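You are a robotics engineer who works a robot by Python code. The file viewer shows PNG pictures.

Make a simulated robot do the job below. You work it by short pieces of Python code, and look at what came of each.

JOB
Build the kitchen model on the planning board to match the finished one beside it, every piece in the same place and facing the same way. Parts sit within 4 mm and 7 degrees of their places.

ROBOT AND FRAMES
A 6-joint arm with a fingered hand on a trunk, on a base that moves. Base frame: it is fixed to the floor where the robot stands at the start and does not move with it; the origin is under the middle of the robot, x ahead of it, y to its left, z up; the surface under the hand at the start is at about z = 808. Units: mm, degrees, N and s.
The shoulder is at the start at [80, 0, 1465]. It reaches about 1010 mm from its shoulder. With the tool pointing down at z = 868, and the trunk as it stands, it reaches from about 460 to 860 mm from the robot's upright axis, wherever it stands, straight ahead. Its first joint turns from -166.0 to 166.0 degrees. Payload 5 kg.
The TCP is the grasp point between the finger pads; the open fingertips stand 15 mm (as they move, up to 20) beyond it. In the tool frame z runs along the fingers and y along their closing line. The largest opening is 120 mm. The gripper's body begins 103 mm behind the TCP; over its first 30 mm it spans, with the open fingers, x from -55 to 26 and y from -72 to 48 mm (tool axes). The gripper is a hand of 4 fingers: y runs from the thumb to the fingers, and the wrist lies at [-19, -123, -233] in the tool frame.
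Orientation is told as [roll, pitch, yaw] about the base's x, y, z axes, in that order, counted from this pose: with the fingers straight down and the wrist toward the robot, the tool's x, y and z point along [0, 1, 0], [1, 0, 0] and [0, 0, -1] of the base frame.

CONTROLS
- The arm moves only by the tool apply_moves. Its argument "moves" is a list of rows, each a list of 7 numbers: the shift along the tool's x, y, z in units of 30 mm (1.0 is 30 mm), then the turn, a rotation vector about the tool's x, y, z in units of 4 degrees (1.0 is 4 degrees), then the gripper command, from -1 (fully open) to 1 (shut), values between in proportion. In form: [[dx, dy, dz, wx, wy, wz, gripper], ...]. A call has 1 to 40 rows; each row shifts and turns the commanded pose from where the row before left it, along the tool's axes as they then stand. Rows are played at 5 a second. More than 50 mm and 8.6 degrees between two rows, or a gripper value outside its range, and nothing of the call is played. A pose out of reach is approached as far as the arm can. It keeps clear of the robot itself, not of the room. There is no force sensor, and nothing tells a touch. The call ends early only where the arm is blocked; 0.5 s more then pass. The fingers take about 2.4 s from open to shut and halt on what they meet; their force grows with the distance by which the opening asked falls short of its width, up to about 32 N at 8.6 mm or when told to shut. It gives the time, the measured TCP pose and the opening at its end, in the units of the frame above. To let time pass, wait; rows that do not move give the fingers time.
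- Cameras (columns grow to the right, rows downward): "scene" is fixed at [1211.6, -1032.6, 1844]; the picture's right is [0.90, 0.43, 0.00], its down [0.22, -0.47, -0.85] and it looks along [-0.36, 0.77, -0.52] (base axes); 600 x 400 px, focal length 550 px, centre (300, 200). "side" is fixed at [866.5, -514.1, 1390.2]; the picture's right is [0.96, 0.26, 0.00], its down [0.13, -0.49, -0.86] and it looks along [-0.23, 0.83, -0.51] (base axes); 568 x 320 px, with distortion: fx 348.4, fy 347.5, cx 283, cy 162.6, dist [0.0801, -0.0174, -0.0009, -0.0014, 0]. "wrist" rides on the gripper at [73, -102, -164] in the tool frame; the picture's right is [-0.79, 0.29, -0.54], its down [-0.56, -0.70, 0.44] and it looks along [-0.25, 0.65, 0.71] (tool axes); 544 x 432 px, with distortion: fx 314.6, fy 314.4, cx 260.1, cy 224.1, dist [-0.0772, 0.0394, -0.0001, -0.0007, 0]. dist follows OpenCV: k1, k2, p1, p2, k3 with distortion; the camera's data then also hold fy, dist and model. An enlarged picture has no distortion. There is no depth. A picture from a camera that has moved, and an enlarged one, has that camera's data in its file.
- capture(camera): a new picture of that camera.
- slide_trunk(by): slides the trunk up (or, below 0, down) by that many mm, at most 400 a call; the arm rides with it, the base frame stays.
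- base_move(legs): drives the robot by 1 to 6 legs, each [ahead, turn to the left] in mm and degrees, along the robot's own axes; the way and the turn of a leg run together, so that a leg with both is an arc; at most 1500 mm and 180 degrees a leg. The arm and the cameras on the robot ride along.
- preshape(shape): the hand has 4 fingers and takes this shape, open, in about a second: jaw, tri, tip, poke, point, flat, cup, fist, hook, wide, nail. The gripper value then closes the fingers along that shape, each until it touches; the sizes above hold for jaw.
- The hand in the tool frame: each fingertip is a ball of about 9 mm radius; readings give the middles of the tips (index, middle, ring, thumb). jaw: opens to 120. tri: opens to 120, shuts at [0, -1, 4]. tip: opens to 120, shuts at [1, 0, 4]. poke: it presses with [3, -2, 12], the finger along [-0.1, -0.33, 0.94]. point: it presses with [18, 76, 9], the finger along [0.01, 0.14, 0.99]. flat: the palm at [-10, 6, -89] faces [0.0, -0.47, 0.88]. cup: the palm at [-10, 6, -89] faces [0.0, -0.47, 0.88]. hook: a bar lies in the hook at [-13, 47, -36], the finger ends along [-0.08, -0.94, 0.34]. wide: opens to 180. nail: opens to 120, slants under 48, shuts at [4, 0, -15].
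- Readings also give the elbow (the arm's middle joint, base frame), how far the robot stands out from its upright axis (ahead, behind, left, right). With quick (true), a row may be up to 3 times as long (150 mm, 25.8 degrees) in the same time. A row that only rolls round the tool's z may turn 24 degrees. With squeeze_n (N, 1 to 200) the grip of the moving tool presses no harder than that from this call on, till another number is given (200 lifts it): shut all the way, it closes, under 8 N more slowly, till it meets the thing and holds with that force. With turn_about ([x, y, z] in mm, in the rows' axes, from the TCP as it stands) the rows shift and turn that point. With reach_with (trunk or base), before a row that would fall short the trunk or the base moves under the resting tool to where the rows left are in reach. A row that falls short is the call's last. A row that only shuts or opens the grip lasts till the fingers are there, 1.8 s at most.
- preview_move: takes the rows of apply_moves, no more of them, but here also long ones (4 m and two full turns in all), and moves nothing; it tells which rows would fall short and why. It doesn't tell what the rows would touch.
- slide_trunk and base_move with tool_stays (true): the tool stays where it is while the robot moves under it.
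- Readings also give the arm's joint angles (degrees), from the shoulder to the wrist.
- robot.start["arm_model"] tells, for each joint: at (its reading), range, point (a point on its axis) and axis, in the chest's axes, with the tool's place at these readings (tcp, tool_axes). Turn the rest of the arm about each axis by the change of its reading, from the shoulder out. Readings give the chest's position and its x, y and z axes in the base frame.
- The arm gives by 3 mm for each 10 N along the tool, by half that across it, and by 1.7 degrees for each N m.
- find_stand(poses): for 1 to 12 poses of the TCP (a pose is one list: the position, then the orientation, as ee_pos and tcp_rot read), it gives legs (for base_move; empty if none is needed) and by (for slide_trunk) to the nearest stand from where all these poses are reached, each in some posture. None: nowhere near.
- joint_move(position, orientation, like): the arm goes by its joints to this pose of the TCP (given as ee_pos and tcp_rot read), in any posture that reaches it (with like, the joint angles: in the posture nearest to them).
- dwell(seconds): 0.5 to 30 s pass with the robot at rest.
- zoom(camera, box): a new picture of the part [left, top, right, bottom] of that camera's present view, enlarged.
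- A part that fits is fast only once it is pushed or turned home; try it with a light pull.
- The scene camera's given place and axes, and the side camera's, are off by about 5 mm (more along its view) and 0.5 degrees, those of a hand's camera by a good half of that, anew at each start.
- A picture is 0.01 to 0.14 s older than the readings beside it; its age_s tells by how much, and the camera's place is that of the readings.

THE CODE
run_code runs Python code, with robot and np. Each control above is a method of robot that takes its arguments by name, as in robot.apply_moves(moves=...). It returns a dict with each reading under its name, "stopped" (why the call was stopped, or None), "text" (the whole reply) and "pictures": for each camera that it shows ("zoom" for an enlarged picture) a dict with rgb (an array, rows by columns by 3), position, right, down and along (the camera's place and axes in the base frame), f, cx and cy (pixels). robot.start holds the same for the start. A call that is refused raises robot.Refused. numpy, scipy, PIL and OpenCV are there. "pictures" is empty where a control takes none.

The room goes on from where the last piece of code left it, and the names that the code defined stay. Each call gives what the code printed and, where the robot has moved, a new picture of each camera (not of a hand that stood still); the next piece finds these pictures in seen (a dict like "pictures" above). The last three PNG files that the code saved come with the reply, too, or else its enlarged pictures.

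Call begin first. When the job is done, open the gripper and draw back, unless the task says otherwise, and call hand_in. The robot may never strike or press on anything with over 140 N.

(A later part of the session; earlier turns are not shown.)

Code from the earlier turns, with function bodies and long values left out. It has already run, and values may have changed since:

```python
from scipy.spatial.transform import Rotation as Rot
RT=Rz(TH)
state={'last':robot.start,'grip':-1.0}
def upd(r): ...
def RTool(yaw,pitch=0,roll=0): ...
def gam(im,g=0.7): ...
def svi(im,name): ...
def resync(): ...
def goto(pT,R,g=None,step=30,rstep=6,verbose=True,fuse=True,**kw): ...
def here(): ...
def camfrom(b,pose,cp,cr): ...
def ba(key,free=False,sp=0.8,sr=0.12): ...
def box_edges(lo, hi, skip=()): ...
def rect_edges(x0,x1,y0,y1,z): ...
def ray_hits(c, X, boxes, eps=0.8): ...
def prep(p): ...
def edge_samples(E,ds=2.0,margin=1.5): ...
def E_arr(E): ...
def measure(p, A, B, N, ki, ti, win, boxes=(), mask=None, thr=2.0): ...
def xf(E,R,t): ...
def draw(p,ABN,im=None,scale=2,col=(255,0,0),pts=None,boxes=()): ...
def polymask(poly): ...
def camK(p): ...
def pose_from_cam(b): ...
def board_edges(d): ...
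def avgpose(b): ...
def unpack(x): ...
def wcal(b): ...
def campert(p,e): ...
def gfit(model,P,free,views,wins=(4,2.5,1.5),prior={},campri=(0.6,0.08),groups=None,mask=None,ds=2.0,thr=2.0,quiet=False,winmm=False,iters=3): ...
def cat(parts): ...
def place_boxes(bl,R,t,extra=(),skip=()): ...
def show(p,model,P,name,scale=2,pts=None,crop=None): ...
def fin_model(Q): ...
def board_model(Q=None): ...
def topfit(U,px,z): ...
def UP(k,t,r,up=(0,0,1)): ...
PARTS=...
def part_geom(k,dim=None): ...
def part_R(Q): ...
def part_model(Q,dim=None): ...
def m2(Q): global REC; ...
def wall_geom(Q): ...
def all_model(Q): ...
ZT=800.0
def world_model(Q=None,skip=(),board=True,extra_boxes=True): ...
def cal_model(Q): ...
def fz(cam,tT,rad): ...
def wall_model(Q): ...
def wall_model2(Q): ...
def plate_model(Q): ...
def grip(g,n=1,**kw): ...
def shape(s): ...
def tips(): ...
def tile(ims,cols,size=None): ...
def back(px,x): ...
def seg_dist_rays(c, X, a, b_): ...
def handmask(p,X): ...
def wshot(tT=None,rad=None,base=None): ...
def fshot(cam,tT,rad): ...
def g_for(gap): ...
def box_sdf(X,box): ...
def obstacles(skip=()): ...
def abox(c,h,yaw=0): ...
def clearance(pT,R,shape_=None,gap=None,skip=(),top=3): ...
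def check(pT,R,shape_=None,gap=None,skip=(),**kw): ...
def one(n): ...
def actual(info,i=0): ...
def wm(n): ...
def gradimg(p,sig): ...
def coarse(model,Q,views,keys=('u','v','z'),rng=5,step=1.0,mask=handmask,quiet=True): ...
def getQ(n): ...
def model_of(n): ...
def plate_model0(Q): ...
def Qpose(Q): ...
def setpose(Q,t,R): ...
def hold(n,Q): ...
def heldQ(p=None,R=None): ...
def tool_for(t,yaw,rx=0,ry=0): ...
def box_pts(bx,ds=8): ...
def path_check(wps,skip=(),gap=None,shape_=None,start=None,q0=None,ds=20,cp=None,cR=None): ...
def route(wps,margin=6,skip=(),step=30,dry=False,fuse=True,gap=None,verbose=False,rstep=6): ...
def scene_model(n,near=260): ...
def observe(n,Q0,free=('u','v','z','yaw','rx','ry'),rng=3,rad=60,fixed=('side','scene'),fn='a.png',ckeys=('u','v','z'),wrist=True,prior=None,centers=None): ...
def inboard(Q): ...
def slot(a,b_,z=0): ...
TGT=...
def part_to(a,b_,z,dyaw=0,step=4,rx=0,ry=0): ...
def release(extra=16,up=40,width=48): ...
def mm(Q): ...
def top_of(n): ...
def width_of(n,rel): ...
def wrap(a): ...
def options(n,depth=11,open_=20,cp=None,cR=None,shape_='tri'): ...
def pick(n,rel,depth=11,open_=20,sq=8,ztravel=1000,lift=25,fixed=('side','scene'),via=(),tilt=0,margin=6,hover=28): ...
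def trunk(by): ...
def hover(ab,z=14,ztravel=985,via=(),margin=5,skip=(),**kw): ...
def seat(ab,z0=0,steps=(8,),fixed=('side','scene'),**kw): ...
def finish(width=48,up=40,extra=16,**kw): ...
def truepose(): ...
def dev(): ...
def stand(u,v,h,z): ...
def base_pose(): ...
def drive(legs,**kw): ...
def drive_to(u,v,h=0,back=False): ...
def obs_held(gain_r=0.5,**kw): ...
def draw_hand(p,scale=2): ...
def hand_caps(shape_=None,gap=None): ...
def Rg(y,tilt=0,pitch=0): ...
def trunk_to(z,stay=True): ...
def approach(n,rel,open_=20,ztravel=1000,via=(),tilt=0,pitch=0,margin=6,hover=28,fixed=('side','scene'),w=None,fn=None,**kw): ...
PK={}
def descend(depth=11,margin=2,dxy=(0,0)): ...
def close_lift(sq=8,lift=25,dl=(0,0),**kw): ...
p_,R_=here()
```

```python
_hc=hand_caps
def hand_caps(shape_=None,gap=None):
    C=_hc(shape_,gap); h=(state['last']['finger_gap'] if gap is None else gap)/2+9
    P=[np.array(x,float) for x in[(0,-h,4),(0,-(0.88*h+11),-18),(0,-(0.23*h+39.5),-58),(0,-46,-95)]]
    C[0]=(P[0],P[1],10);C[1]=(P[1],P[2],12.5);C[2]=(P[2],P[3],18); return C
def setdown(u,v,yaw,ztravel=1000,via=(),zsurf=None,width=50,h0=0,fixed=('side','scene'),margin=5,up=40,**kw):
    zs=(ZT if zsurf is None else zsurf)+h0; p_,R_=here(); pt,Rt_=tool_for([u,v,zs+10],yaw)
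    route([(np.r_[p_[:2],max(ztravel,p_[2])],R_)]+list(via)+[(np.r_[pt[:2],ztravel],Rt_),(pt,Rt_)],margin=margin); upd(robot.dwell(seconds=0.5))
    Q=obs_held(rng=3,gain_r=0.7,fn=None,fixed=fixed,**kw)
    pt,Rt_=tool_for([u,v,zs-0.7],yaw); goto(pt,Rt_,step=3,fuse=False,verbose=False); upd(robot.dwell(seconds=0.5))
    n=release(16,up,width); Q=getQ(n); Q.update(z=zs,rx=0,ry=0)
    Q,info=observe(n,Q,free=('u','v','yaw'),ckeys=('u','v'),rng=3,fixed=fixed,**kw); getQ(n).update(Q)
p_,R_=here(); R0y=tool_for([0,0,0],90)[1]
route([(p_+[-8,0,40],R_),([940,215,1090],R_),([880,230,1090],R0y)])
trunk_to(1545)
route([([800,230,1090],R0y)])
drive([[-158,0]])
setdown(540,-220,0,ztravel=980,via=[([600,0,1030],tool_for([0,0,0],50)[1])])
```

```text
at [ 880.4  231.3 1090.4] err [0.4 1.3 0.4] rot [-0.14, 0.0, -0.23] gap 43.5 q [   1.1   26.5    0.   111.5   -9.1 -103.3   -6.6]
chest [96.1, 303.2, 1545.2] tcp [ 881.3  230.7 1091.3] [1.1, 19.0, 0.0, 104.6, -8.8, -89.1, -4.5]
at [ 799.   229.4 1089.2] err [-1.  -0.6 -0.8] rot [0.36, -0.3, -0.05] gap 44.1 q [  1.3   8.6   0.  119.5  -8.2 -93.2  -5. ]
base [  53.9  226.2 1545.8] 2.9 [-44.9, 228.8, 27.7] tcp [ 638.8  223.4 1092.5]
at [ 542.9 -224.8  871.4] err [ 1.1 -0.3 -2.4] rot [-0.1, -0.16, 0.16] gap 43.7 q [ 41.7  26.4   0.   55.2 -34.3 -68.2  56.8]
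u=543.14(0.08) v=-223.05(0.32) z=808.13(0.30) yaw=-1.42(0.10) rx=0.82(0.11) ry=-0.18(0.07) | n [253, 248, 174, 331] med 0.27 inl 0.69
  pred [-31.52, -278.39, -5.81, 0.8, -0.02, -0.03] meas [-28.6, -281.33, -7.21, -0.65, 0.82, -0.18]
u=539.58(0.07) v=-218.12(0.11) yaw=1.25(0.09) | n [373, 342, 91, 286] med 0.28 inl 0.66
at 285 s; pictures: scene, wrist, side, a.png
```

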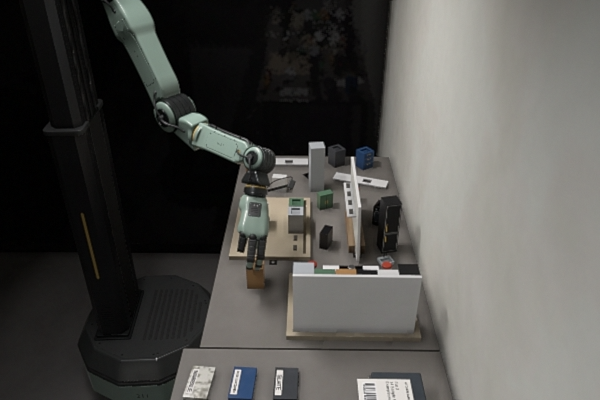

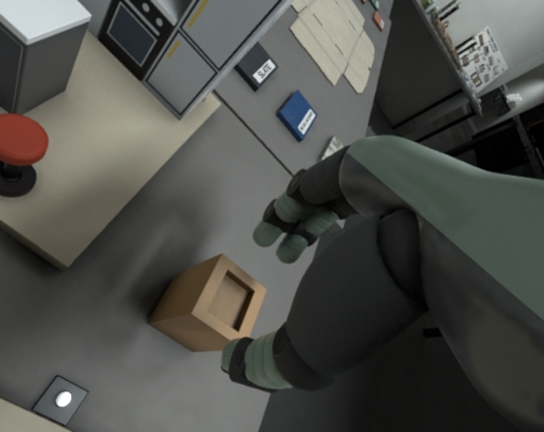

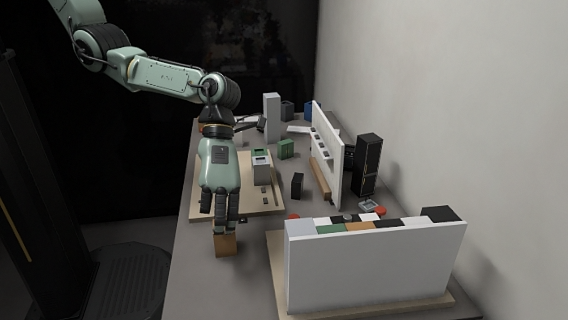

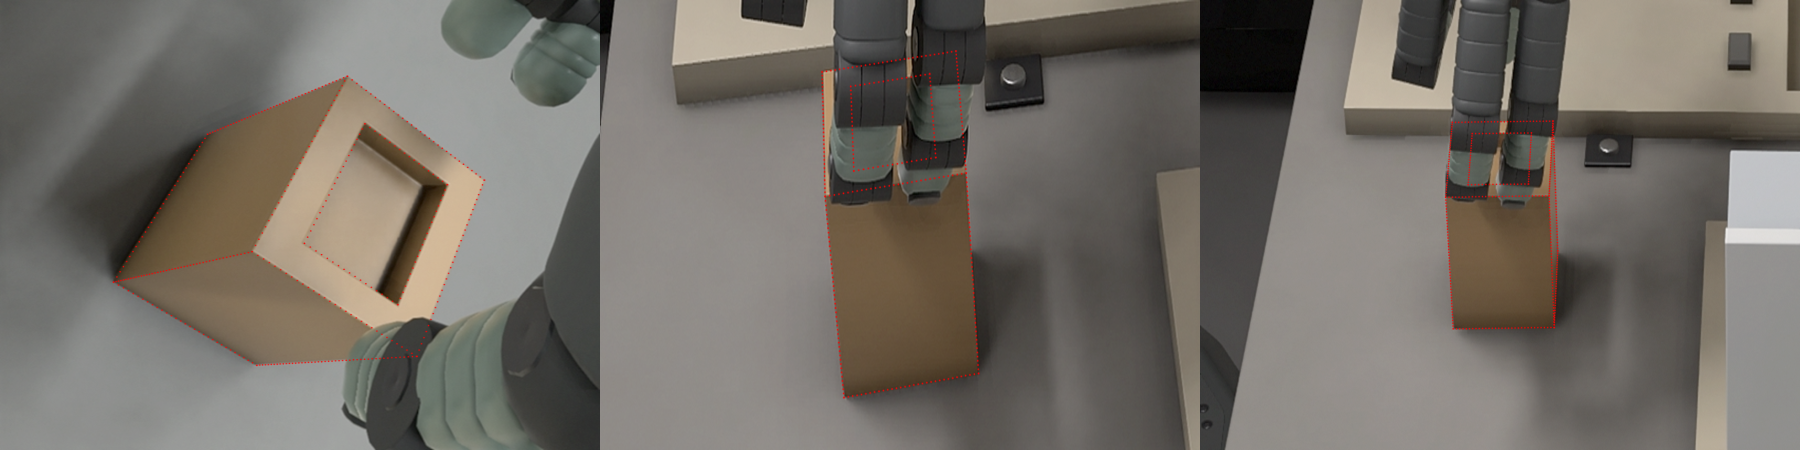

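```python
def put_beside(n,side,ztravel=980,via=(),width=48,fixed=('side','scene')):
    a,b_=TGT[n]
    hover((a,b_+8*side),z=16,ztravel=ztravel,via=via,fn=None,fixed=fixed,margin=4)
    part_to(a,b_+2.5*side,10); Q=obs_held(rng=2,fn=None,fixed=fixed)
    part_to(a,b_+0.6*side,7,step=5); Q=obs_held(rng=2,fn=None,fixed=fixed)
    ok=seat((a,b_+0.2*side),steps=(),fixed=fixed); print(ok)
    if ok: finish(width,fixed=fixed)
approach('orange',0,ztravel=930); descend(); close_lift(fn=None)
put_beside('orange',1)
```

```text
at [ 541.  -218.8  898.9] err [ 1.4 -0.7 -0.3] rot [0.2, -0.1, 0.05] gap 68.2 q [ 62.1  26.    0.   59.5  34.3 -69.2 -68.2]
u=539.70(0.03) v=-218.17(0.04) yaw=0.84(0.06) | n [756, 298, 224, 468] med 0.21 inl 0.73
moved by [ 0.1 -0.1 -0.4] off [-0.3 -1.3 -0.6]
at [ 541.7 -216.5  858.7] err [ 0.8  0.9 -1.9] rot [0.3, -0.1, -0.04] gap 68.2 q [ 61.9  27.8   0.   49.9  36.2 -62.3 -72.6]
gap 42.1 [[11.7, 29.1, 5.2], [-10.8, 28.9, 5.0], [-33.5, -7.0, -74.7], [0.0, -32.8, 3.6]]
u=539.71(0.07) v=-217.66(0.09) z=822.73(0.09) yaw=0.69(0.07) rx=0.24(0.06) ry=-0.53(0.07) | n [724, 258, 208, 349] med 0.15 inl 0.80
  pred [-33.0, -276.52, 9.66, 1.61, 0.0, 0.0] meas [-32.1, -275.98, 7.39, 1.46, 0.24, -0.53]
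at [657.2 140.3 891.9] err [ 1.3 -1.7 -2.3] rot [-0.16, 0.08, -0.08] gap 43.0 q [ 17.7   4.9   0.   88.9   9.3 -58.5 -16.5]
u=655.88(0.06) v=140.95(0.07) z=833.49(0.08) yaw=-0.24(0.06) rx=0.53(0.06) ry=0.48(0.06) | n [1259, 528, 1433, 1570] med 0.28 inl 0.70
  pred [77.65, 84.51, 15.72, -0.01, -0.02, 0.01] meas [79.24, 84.16, 18.15, 0.53, 0.53, 0.48]
u=652.89(0.06) v=137.25(0.07) z=825.39(0.07) yaw=-0.16(0.06) rx=0.57(0.05) ry=0.53(0.06) | n [1193, 481, 1445, 1620] med 0.29 inl 0.70
  pred [77.5, 79.25, 10.0, 0.0, -0.0, 0.0] meas [76.3, 80.41, 10.05, 0.61, 0.57, 0.53]
u=654.01(0.09) v=133.92(0.08) z=822.45(0.08) yaw=-0.23(0.06) rx=0.29(0.07) ry=-0.09(0.09) | n [1130, 403, 1434, 1612] med 0.33 inl 0.65
  pred [77.5, 77.35, 7.0, 0.0, 0.0, 0.0] meas [77.47, 77.1, 7.11, 0.54, 0.29, -0.09]
u=654.26(0.06) v=133.18(0.06) z=817.97(0.08) yaw=-1.34(0.06) rx=-0.24(0.05) ry=-0.26(0.06) | n [1149, 446, 1357, 1656] med 0.29 inl 0.71
  pred [77.5, 76.95, 2.0, 0.0, -0.0, 0.0] meas [77.72, 76.37, 2.63, -0.57, -0.24, -0.26]
u=654.27(0.06) v=133.51(0.06) z=816.03(0.08) yaw=-0.18(0.05) rx=0.19(0.05) ry=-0.27(0.06) | n [1145, 438, 1423, 1653] med 0.27 inl 0.70
  pred [77.5, 76.95, -1.0, 0.0, -0.0, 0.0] meas [77.73, 76.69, 0.69, 0.59, 0.19, -0.27]
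True
u=653.98(0.05) v=133.64(0.06) z=815.75(0.06) yaw=-0.28(0.05) rx=0.13(0.05) ry=-0.16(0.05) | n [1297, 485, 1658, 1853] med 0.29 inl 0.71
final orange [77.44, 76.82, 0.41, 0.49, 0.13, -0.16] (77.5, 76.74885444866986)
at 311 s; pictures: scene, wrist, side, a.png
```

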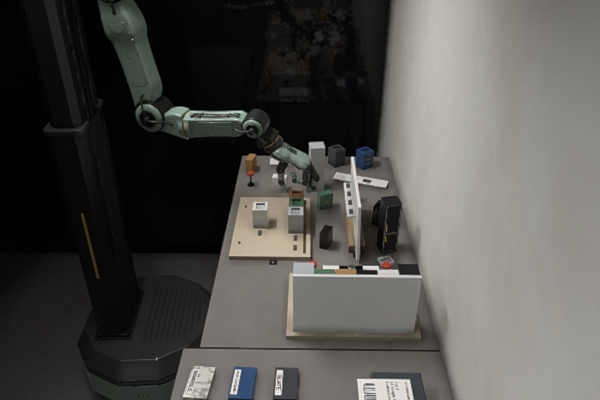

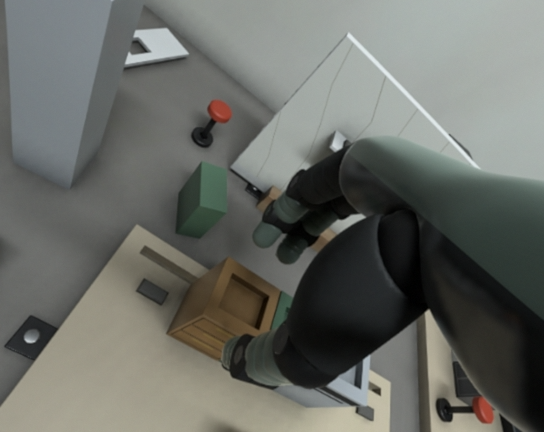

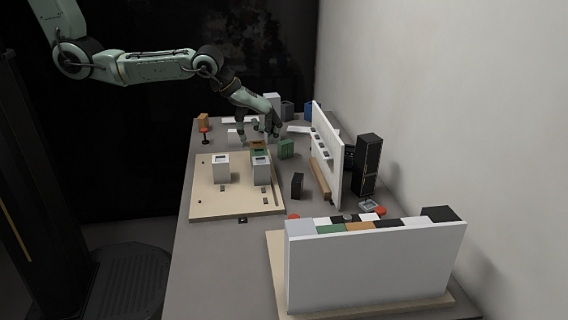

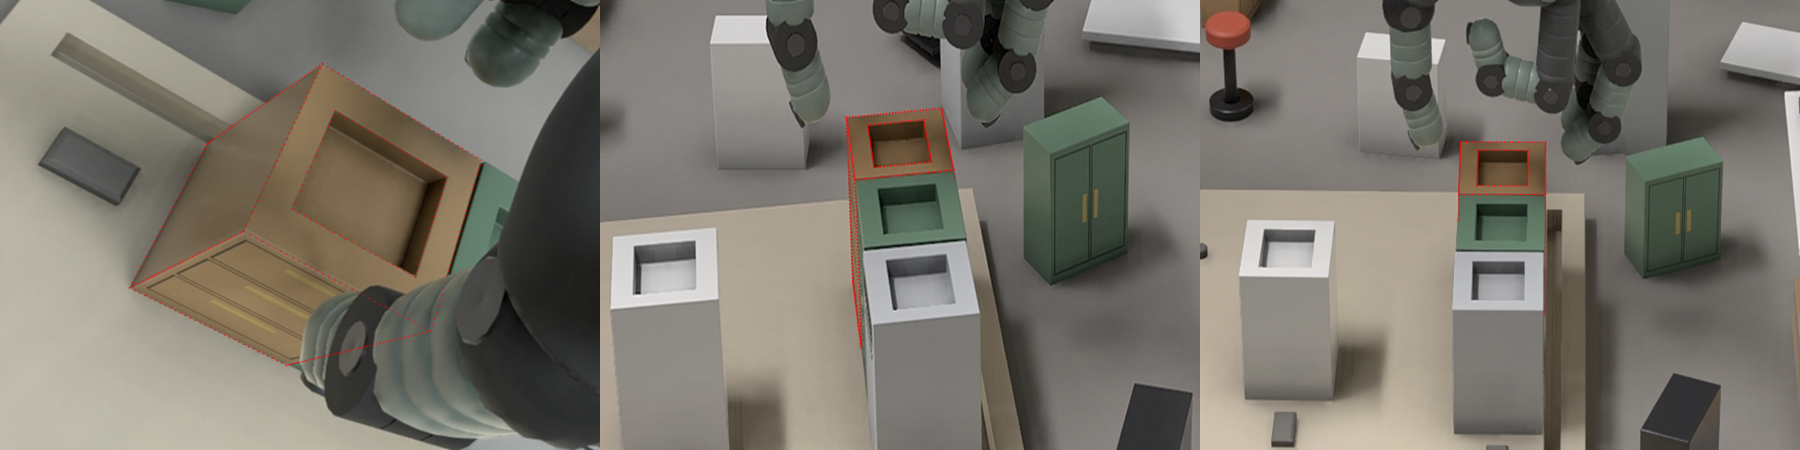

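```python
def go_forward(z=1450,d=158):
    p_,R_=here(); route([(np.r_[p_[:2],max(p_[2],990)],R_),([640,230,1060],RTool(0))])
    drive([[d,0]]); route([([900,230,1060],RTool(10))]); trunk_to(z)
def go_back(R=None,d=158,z=1090):
    p_,R_=here(); R=R_ if R is None else R
    route([([880,230,z],R)]); trunk_to(1545); route([([800,230,z],R)]); drive([[-d,0]])
go_forward(1400)
approach('oven',0,open_=14,ztravel=1040,pitch=3,fn='a.png')
```

```text
at [ 638.7  229.5 1059.4] err [-1.3 -0.5 -0.6] rot [-0.3, -0.2, -0.1] gap 64.3 q [  5.8   4.7   0.  117.7   1.5 -85.2  -2.6]
base [ 211.2  234.7 1545. ] 3.0 [96.6, 302.2, 27.9] tcp [ 794.6  238.9 1060.8]
at [ 902.6  229.8 1057.3] err [ 2.6 -0.2 -2.7] rot [0.41, -0.03, -0.2] gap 64.3 q [  8.8  19.4   0.   96.9   9.7 -80.4 -14. ]
chest [93.1, 302.6, 1399.6] tcp [ 901.3  229.6 1057.7] [8.8, 29.7, 0.0, 107.9, 9.7, -101.4, -10.4]
at [939.8  93.4 897.3] err [ 0.   0.4 -1.9] rot [-0.53, 0.06, 0.07] gap 63.2 q [ 25.3  45.8   0.   49.7  33.3 -90.9 -81.8]
u=939.69(0.08) v=91.75(0.12) yaw=60.82(0.10) | n [259, 292, 504, 574] med 0.36 inl 0.62
moved by [-0.1 -1.2 -0.5] off [ 0.7 -1.2 -0. ]
at 326 s; pictures: scene, wrist, side, a.png
```

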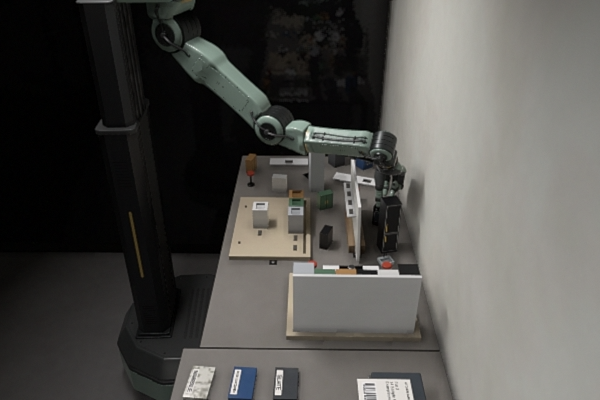

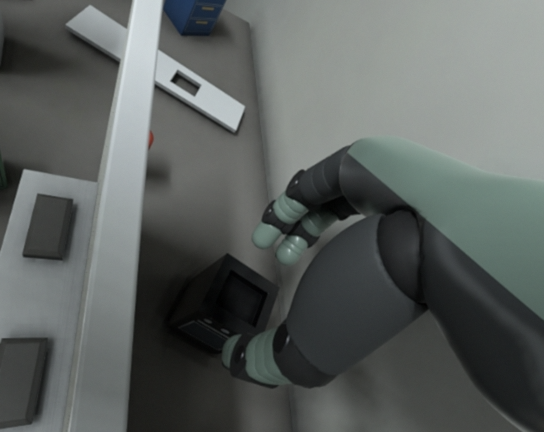

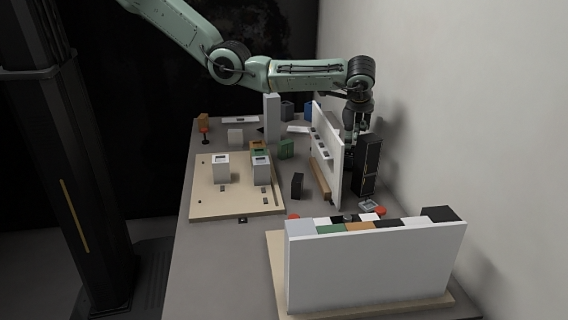

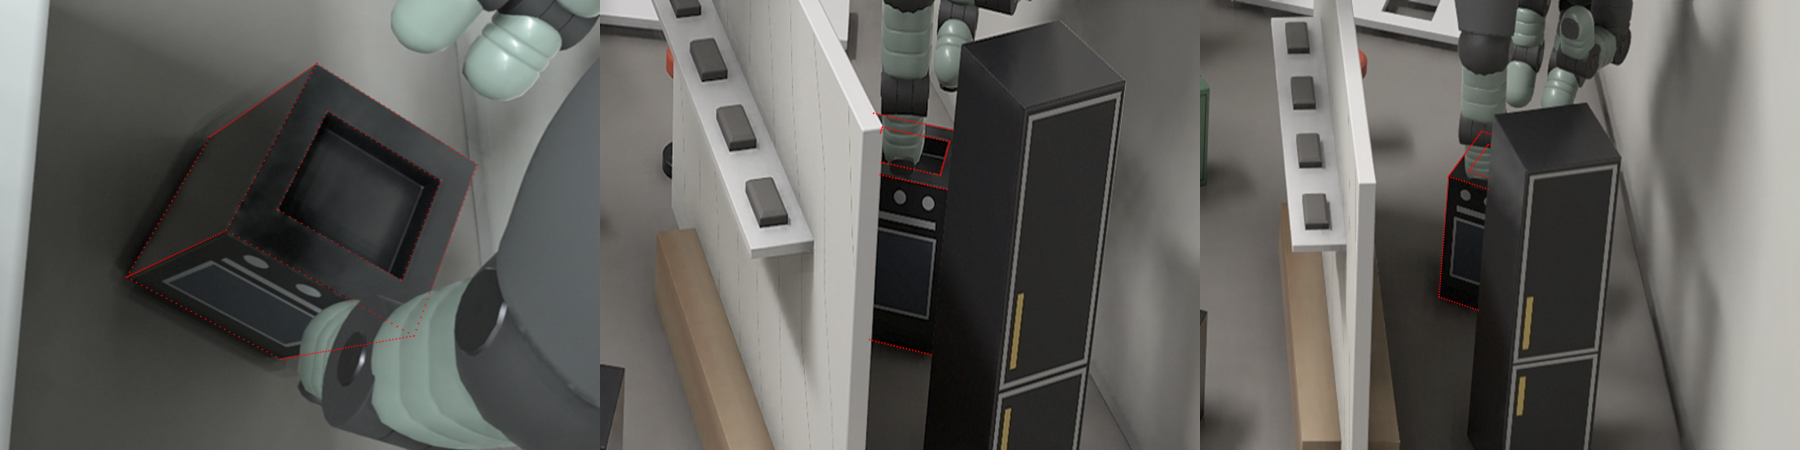

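```python
descend(depth=8,margin=8)
close_lift()
p_,R_=here()
route([(p_+[0,0,60],R_),([935,120,1085],R_)])
```

```text
route {'e': 0.0, 'dq': np.float64(5.5), 'clear': [(5.1, 'hand', 'oven', 1), (20.2, 'hand', 'wall0', 1), (22.5, 'hand', 'room', 0), (38.5, 'hand', 'tblack', 1)], 'q': array([ 25.4,  46.4,   0. ,  42.5,  33.8, -85.3, -84.9]), 'q6': (np.float64(-89.4), np.float64(-85.3)), 'elb': np.float64(42.5)}
Traceback (most recent call last):
  File "code55", line 2, in <module>
    descend(depth=8,margin=8)
    ~~~~~~~^^^^^^^^^^^^^^^^^^
  File "code50", line 19, in descend
    route([(np.r_[pg[:2],PK['top']+18],R),(pg,R)],margin=margin,step=10,fuse=False,skip=('table',))
    ~~~~~^^^^^^^^^^^^^^^^^^^^^^^^^^^^^^^^^^^^^^^^^^^^^^^^^^^^^^^^^^^^^^^^^^^^^^^^^^^^^^^^^^^^^^^^^^
  File "code32", line 50, in route
    if not ok: raise RuntimeError('route refused')
               ^^^^^^^^^^^^^^^^^^^^^^^^^^^^^^^^^^^
RuntimeError: route refused
at 326 s; pictures: none, as the robot has not moved
```

```python
descend(depth=8,margin=3)
close_lift()
p_,R_=here()
route([(p_+[0,0,60],R_),([935,150,1085],R_)])
```

```text
at [939.7  92.6 864. ] err [-0.2 -1.   0.8] rot [0.0, -0.0, 0.18] gap 63.2 q [ 25.5  46.1   0.   43.4  33.9 -85.9 -84.8]
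gap 42.7 [[11.7, 28.7, 5.5], [-11.0, 28.8, 4.4], [-33.0, -6.8, -76.0], [-0.3, -33.4, 3.6]]
u=939.88(0.13) v=90.65(0.44) z=823.33(0.27) yaw=60.75(0.10) rx=-0.46(0.09) ry=0.48(0.10) | n [230, 254, 430, 516] med 0.34 inl 0.66
  pred [363.06, 37.61, 9.66, 61.59, -0.0, 0.0] meas [363.9, 37.67, 7.99, 61.52, -0.46, 0.48]
at [ 934.9  148.8 1085.6] err [-0.1 -1.2  0.6] rot [-0.05, -0.09, 0.19] gap 42.1 q [  20.8   49.2    0.    75.4   36.4 -112.3  -60.8]
at 335 s; pictures: scene, wrist, side, a.png
```

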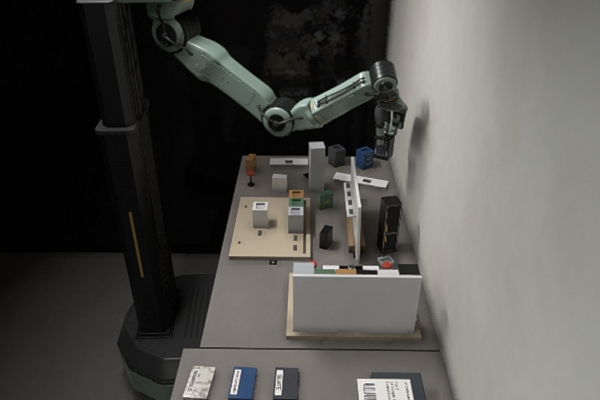

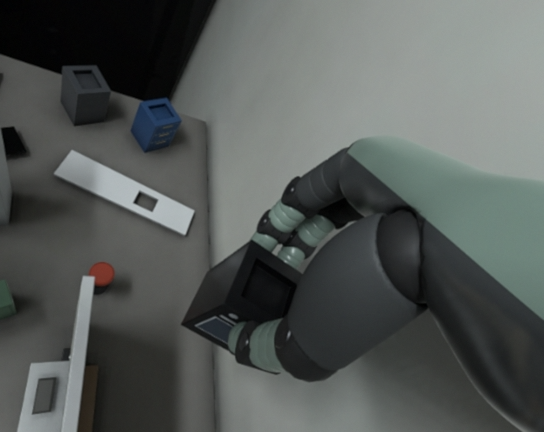

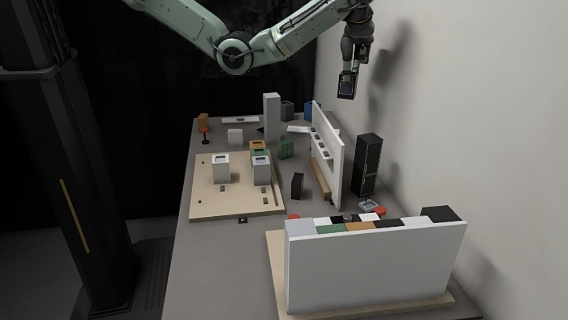

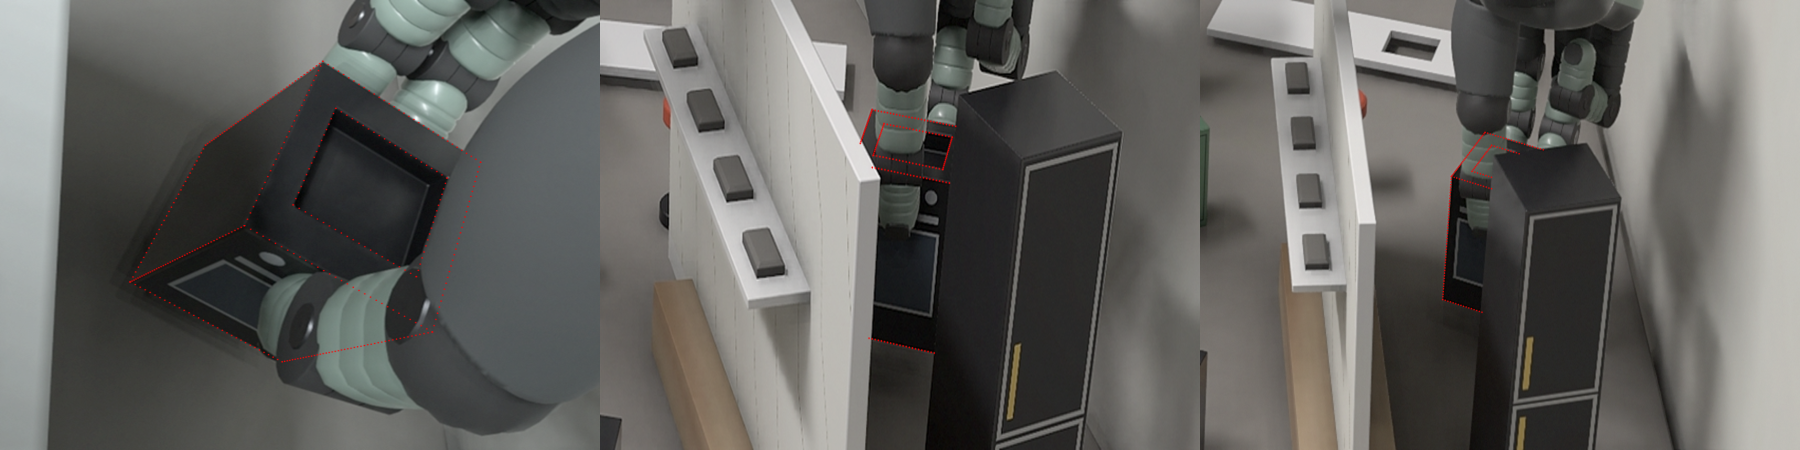

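```python
go_back(tool_for([0,0,0],0)[1])
put_beside('oven',-1,ztravel=990)
```

```text
at [ 879.2  230.4 1088.6] err [-0.8  0.4 -1.4] rot [0.04, 0.18, 0.11] gap 40.9 q [   6.6   31.6    0.   112.9    2.7 -110.1   -1.9]
chest [93.5, 302.2, 1543.9] tcp [ 880.4  230.5 1088.3] [6.6, 19.2, 0.0, 104.2, 2.6, -89.0, -2.9]
at [ 799.2  227.7 1091.7] err [-0.8 -2.3  1.7] rot [0.04, -0.02, 0.21] gap 42.1 q [  7.6   9.4   0.  119.1   3.1 -94.1  -3.4]
base [  55.8  226.4 1544.8] 3.1 [-49.0, 230.9, 28.2] tcp [ 641.3  221.4 1091. ]
at [654.7 -26.4 896. ] err [ 0.8  0.7 -0.2] rot [0.04, 0.08, 0.08] gap 41.1 q [ 37.2  16.4   0.   75.2  20.8 -63.6 -38.1]
u=651.67(0.06) v=-27.38(0.07) z=831.80(0.05) yaw=-1.56(0.06) rx=0.15(0.06) ry=-0.01(0.06) | n [1134, 468, 863, 1352] med 0.33 inl 0.68
  pred [77.68, -84.56, 15.95, 0.02, 0.01, 0.02] meas [77.29, -84.22, 16.46, -0.79, 0.15, -0.01]
u=653.18(0.06) v=-23.40(0.10) z=825.34(0.05) yaw=-1.11(0.07) rx=-0.44(0.08) ry=0.11(0.06) | n [1016, 434, 957, 1347] med 0.33 inl 0.66
  pred [77.5, -79.25, 10.0, 0.0, 0.0, 0.0] meas [78.75, -80.22, 10.0, -0.34, -0.44, 0.11]
u=652.65(0.06) v=-19.73(0.13) z=822.27(0.06) yaw=-0.24(0.09) rx=0.31(0.10) ry=0.15(0.07) | n [1056, 426, 904, 1328] med 0.35 inl 0.64
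  pred [77.5, -77.35, 7.0, 0.0, -0.0, 0.0] meas [78.17, -76.56, 6.93, 0.53, 0.31, 0.15]
u=652.28(0.06) v=-19.12(0.11) z=816.14(0.05) yaw=-0.14(0.07) rx=0.19(0.08) ry=-0.27(0.06) | n [1029, 402, 926, 1313] med 0.32 inl 0.68
  pred [77.5, -76.95, 2.0, 0.0, 0.0, 0.0] meas [77.79, -75.95, 0.8, 0.63, 0.19, -0.27]
u=651.19(0.07) v=-21.20(0.12) z=816.44(0.05) yaw=-0.53(0.09) rx=1.04(0.09) ry=-0.12(0.07) | n [1033, 413, 918, 1288] med 0.33 inl 0.66
  pred [77.5, -76.95, -1.0, 0.0, -0.0, 0.0] meas [76.73, -78.05, 1.1, 0.24, 1.04, -0.12]
True
u=651.25(0.05) v=-19.72(0.10) z=815.38(0.05) yaw=-1.50(0.08) rx=-0.05(0.08) ry=-0.10(0.05) | n [1230, 514, 1147, 1538] med 0.33 inl 0.68
final oven [76.77, -76.56, 0.04, -0.73, -0.05, -0.1] (77.5, -76.74885444866986)
at 358 s; pictures: scene, wrist, side, a.png
```

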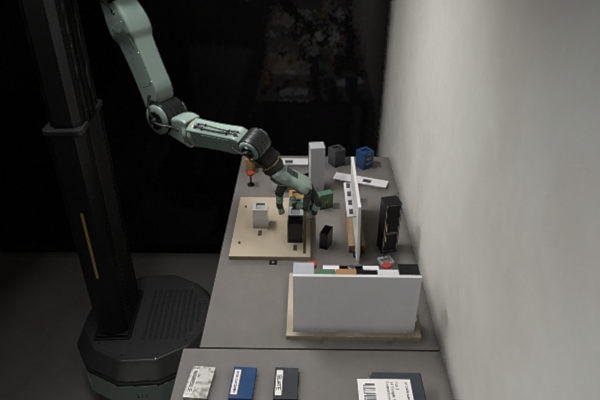

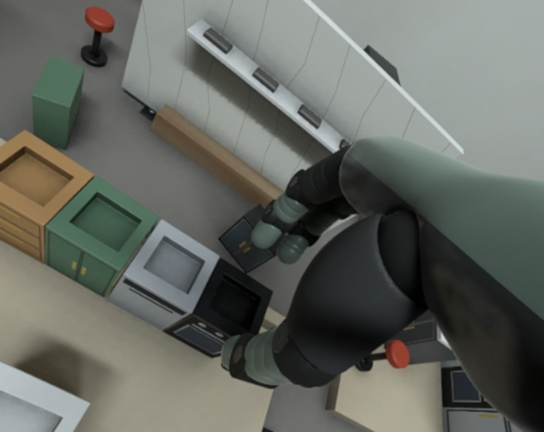

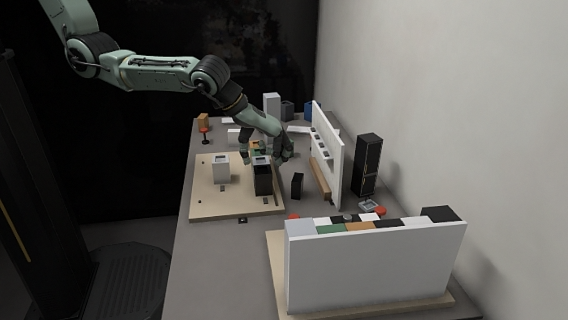

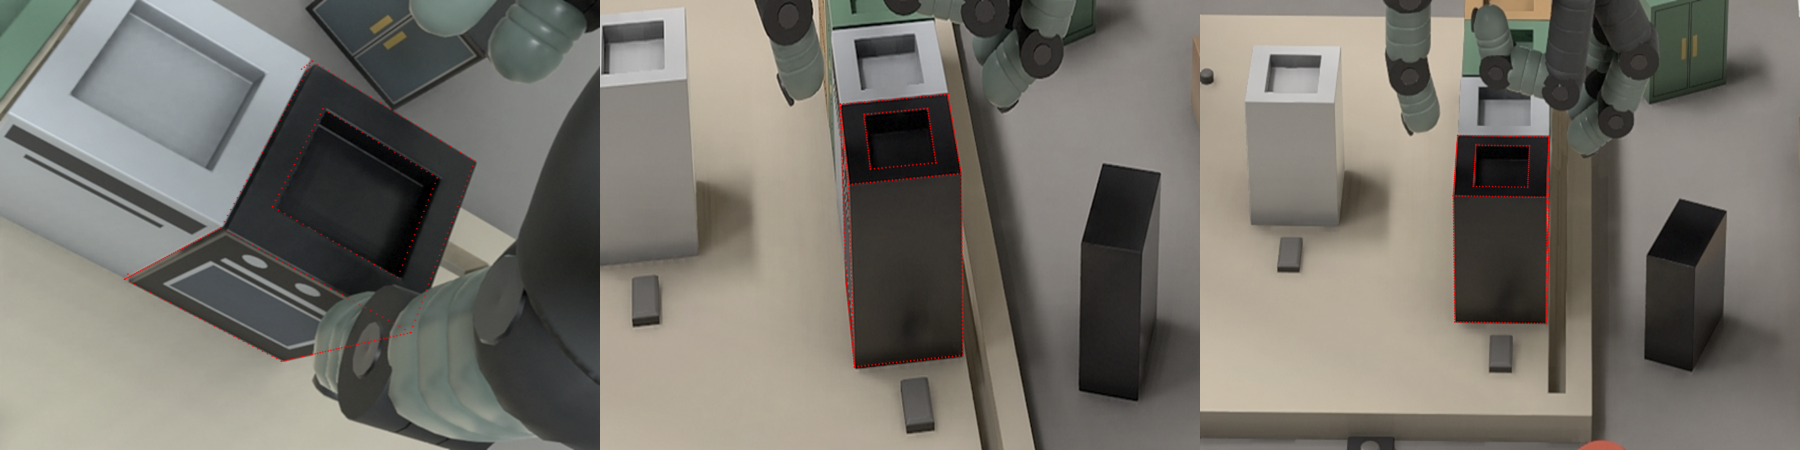

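```python
go_forward(1450)
approach('blue',-90,ztravel=1040); descend(); close_lift()
p_,R_=here(); route([(p_+[0,0,60],R_),([900,450,1090],R_)])
```

```text
at [ 641.7  229.4 1059.4] err [ 1.7 -0.6 -0.6] rot [-0.1, -0.2, -0.1] gap 65.2 q [  5.8   5.3   0.  117.1   1.6 -85.2  -2.2]
base [ 217.3  234.1 1544.1] 2.9 [95.2, 305.4, 28.0] tcp [ 803.7  236.5 1058.9]
at [ 897.9  229.1 1059.8] err [-2.1 -0.9 -0.2] rot [0.12, -0.08, 0.2] gap 65.2 q [  8.8  19.    0.   98.1   9.8 -81.4 -14.4]
chest [95.0, 302.0, 1450.8] tcp [ 898.1  228.9 1059.9] [8.8, 25.3, 0.0, 106.1, 9.8, -95.4, -12.1]
at [920.  489.  897.9] err [-0.2 -0.  -1.3] rot [0.17, 0.11, -0.45] gap 70.4 q [-14.4  26.9   0.   74.2  10.7 -65.5 -17.3]
u=920.22(0.05) v=488.33(0.09) yaw=123.57(0.07) | n [428, 314, 821, 904] med 0.32 inl 0.69
moved by [ 0.1 -0.7 -0.1] off [-0.1  0.4  0.4]
at [922.5 489.2 860. ] err [1.4 0.5 0. ] rot [0.22, 0.03, -0.37] gap 70.4 q [-14.4  27.    0.   67.7  11.4 -59.1 -18.7]
gap 44.6 [[11.1, 30.4, 5.2], [-10.8, 31.5, 5.3], [-33.3, -6.6, -75.3], [0.3, -33.8, 3.2]]
u=919.81(0.07) v=489.26(0.15) z=823.45(0.08) yaw=123.58(0.08) rx=0.07(0.08) ry=-0.53(0.08) | n [407, 269, 769, 829] med 0.29 inl 0.70
  pred [338.54, 434.81, 9.66, 124.34, 0.0, 0.0] meas [338.47, 435.98, 8.1, 124.35, 0.07, -0.53]
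at [ 898.3  449.5 1090.2] err [-1.7 -0.5  0.2] rot [-0.14, 0.03, 0.03] gap 44.7 q [-11.1  32.2   0.   99.5  11.7 -96.2 -14.8]
at 382 s; pictures: scene, wrist, side, a.png
```

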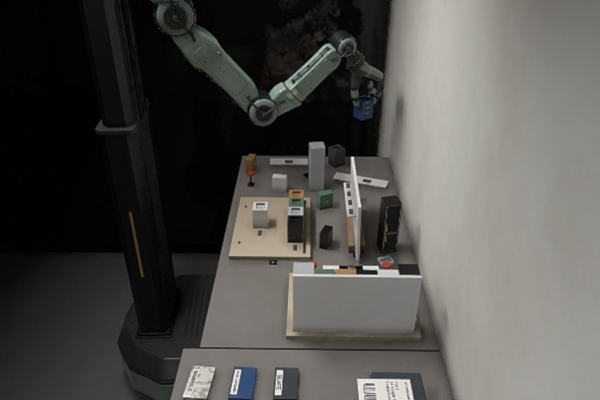

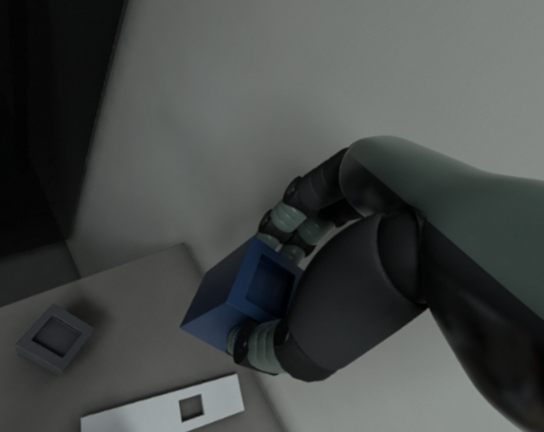

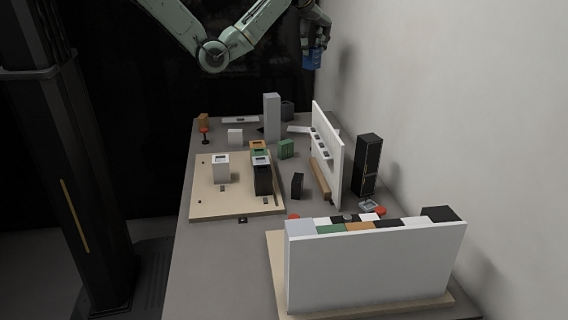

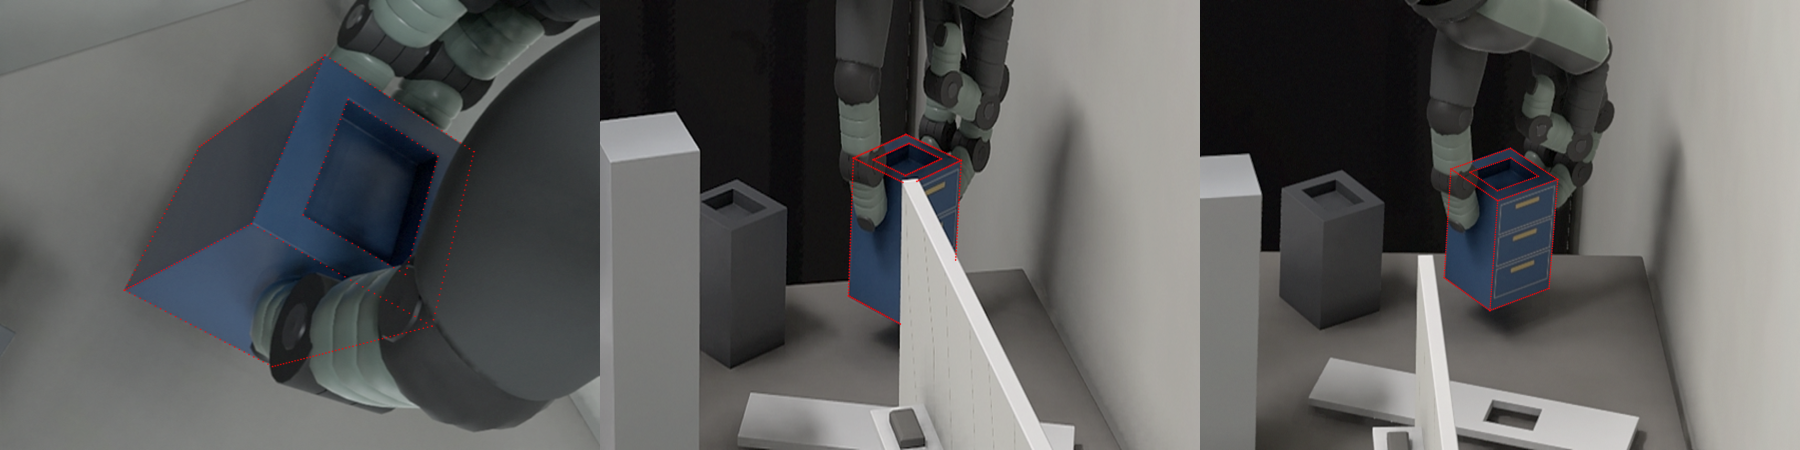

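```python
go_back(tool_for([0,0,0],90)[1],d=200)
setdown(540,-200,0,ztravel=980,via=[([580,0,1030],tool_for([0,0,0],50)[1])],fn=None)
approach('blue',0,ztravel=930); descend(); close_lift(fn=None)
put_beside('blue',1)
```

```text
at [ 880.5  230.6 1089.7] err [ 0.5  0.6 -0.3] rot [0.23, -0.03, 0.01] gap 45.6 q [   6.    25.1    0.   112.7    1.7 -100.7   -2.4]
chest [95.0, 302.0, 1544.1] tcp [ 882.4  229.7 1088.9] [6.0, 17.6, 0.0, 105.7, 1.7, -86.3, -2.9]
at [ 798.6  231.9 1090.8] err [-1.4  1.9  0.8] rot [0.23, -0.23, 0.01] gap 45.0 q [  6.5   7.2   0.  120.6   1.9 -90.7  -3.1]
base [  10.   223.8 1543.8] 2.9 [-86.5, 207.9, 27.7] tcp [ 594.5  222.3 1089.4]
at [ 541.3 -203.4  869.9] err [ 2.  -2.8 -1.6] rot [-0.03, -0.03, 0.11] gap 44.8 q [ 38.1  23.6   0.   58.8 -33.6 -63.5  64.6]
Traceback (most recent call last):
  File "code59", line 3, in <module>
    setdown(540,-200,0,ztravel=980,via=[([580,0,1030],tool_for([0,0,0],50)[1])],fn=None)
    ~~~~~~~^^^^^^^^^^^^^^^^^^^^^^^^^^^^^^^^^^^^^^^^^^^^^^^^^^^^^^^^^^^^^^^^^^^^^^^^^^^^^
  File "code52", line 10, in setdown
    Q=obs_held(rng=3,gain_r=0.7,fn=None,fixed=fixed,**kw)
TypeError: obs_held() got multiple values for keyword argument 'fn'
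at 397 s; pictures: scene, wrist, side
```

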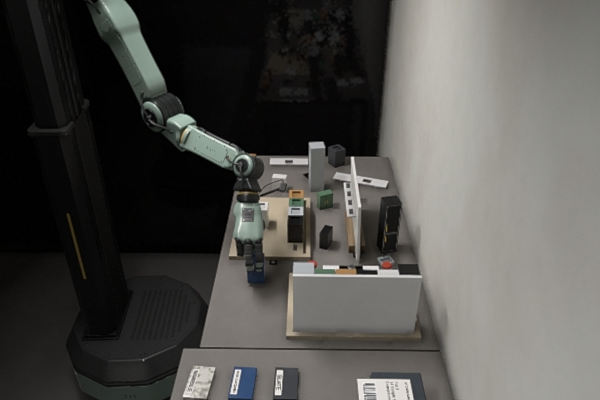

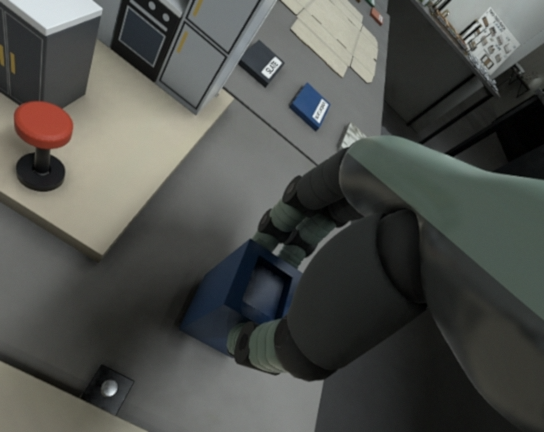

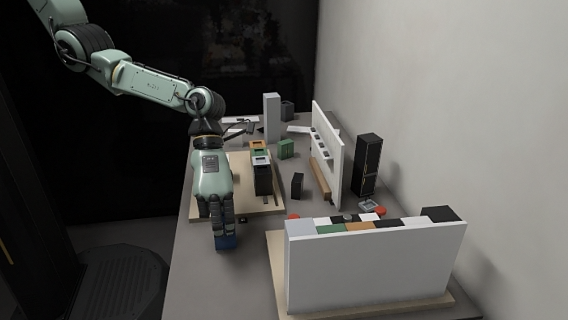

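```python
def setdown(u,v,yaw,ztravel=1000,via=(),zsurf=None,width=50,h0=0,fixed=('side','scene'),margin=5,up=40,fn='a.png',travel=True,**kw):
    zs=(ZT if zsurf is None else zsurf)+h0; p_,R_=here(); pt,Rt_=tool_for([u,v,zs+10],yaw)
    if travel: route([(np.r_[p_[:2],max(ztravel,p_[2])],R_)]+list(via)+[(np.r_[pt[:2],ztravel],Rt_),(pt,Rt_)],margin=margin); upd(robot.dwell(seconds=0.5))
    Q=obs_held(rng=3,gain_r=0.7,fn=None,fixed=fixed,**kw)
    pt,Rt_=tool_for([u,v,zs-0.7],yaw); goto(pt,Rt_,step=3,fuse=False,verbose=False); upd(robot.dwell(seconds=0.5))
    n=release(16,up,width); Q=getQ(n); Q.update(z=zs,rx=0,ry=0)
    Q,info=observe(n,Q,free=('u','v','yaw'),ckeys=('u','v'),rng=3,fixed=fixed,fn=fn,**kw); getQ(n).update(Q)
setdown(540,-200,0,travel=False,fn=None)
approach('blue',0,ztravel=930); descend(); close_lift(fn=None)
put_beside('blue',1)
```

```text
u=539.89(0.10) v=-200.62(0.12) z=805.25(0.13) yaw=0.87(0.11) rx=0.47(0.10) ry=0.45(0.09) | n [306, 225, 136, 343] med 0.26 inl 0.69
  pred [-31.64, -258.87, -5.66, 0.79, -0.01, -0.01] meas [-32.15, -258.94, -10.09, 1.64, 0.47, 0.45]
u=539.93(0.04) v=-200.09(0.07) yaw=-0.48(0.08) | n [377, 320, 185, 436] med 0.27 inl 0.67
at [ 539.4 -200.9  899.6] err [-0.5 -0.8  0.4] rot [-0.2, 0.0, 0.08] gap 68.6 q [ 56.6  26.7   0.   58.7  32.1 -64.9 -61.9]
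u=539.98(0.03) v=-200.12(0.04) yaw=-0.57(0.05) | n [1182, 334, 308, 524] med 0.26 inl 0.73
moved by [ 0.  -0.  -0.1] off [-0.2 -1.9  0.4]
at [ 540.1 -198.   860.3] err [-1.   1.   0.3] rot [-0.2, 0.0, 0.17] gap 68.5 q [ 56.3  28.7   0.   48.7  34.4 -58.  -66.6]
gap 43.4 [[11.1, 30.5, 4.3], [-11.1, 28.5, 5.5], [-32.8, -7.1, -75.6], [0.6, -33.5, 3.0]]
u=539.65(0.06) v=-199.77(0.07) z=824.98(0.08) yaw=-1.12(0.07) rx=0.60(0.06) ry=0.32(0.06) | n [1108, 276, 240, 410] med 0.24 inl 0.72
  pred [-33.06, -258.44, 9.66, 0.2, 0.0, 0.0] meas [-32.4, -258.09, 9.64, -0.35, 0.6, 0.32]
at [539.2 120.4 890.7] err [-0.5  1.4 -0.6] rot [0.2, -0.09, 0.12] gap 41.5 q [ 24.   -4.5   0.   99.2  14.2 -59.9 -24.5]
u=537.51(0.06) v=118.66(0.11) z=831.17(0.09) yaw=-0.27(0.08) rx=-0.57(0.08) ry=-0.23(0.06) | n [1352, 275, 1176, 1682] med 0.28 inl 0.69
  pred [-37.81, 59.37, 15.92, 0.01, 0.03, -0.01] meas [-38.82, 60.28, 15.83, 0.5, -0.57, -0.23]
u=538.85(0.06) v=112.09(0.09) z=825.82(0.09) yaw=-1.20(0.08) rx=-0.24(0.06) ry=-0.04(0.07) | n [1276, 291, 1139, 1705] med 0.28 inl 0.71
  pred [-37.76, 53.67, 10.0, 0.0, 0.0, 0.0] meas [-37.39, 53.73, 10.48, -0.43, -0.24, -0.04]
u=539.35(0.06) v=108.69(0.08) z=821.84(0.08) yaw=-1.73(0.06) rx=-0.49(0.05) ry=-0.19(0.06) | n [1344, 340, 1220, 1708] med 0.27 inl 0.73
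  pred [-37.76, 51.77, 7.0, 0.0, 0.0, 0.0] meas [-36.84, 50.33, 6.49, -0.97, -0.49, -0.19]
u=538.44(0.06) v=109.94(0.07) z=816.59(0.08) yaw=-1.12(0.06) rx=-0.60(0.05) ry=0.00(0.07) | n [1317, 317, 1186, 1718] med 0.26 inl 0.72
  pred [-37.76, 51.37, 2.0, 0.0, -0.0, 0.0] meas [-37.77, 51.57, 1.24, -0.35, -0.6, 0.0]
u=538.41(0.06) v=109.35(0.07) z=815.32(0.09) yaw=-0.15(0.06) rx=-0.10(0.05) ry=-0.02(0.07) | n [1315, 303, 1180, 1743] med 0.26 inl 0.73
  pred [-37.76, 51.37, -1.0, 0.0, 0.0, 0.0] meas [-37.79, 50.98, -0.02, 0.62, -0.1, -0.02]
True
u=538.27(0.06) v=109.48(0.07) z=815.36(0.06) yaw=-0.19(0.06) rx=-0.06(0.05) ry=-0.33(0.05) | n [1564, 456, 1401, 1911] med 0.28 inl 0.71
final blue [-37.93, 51.11, 0.02, 0.58, -0.06, -0.33] (-37.764501688712684, 51.16590296577991)
at 427 s; pictures: scene, wrist, side, a.png
```

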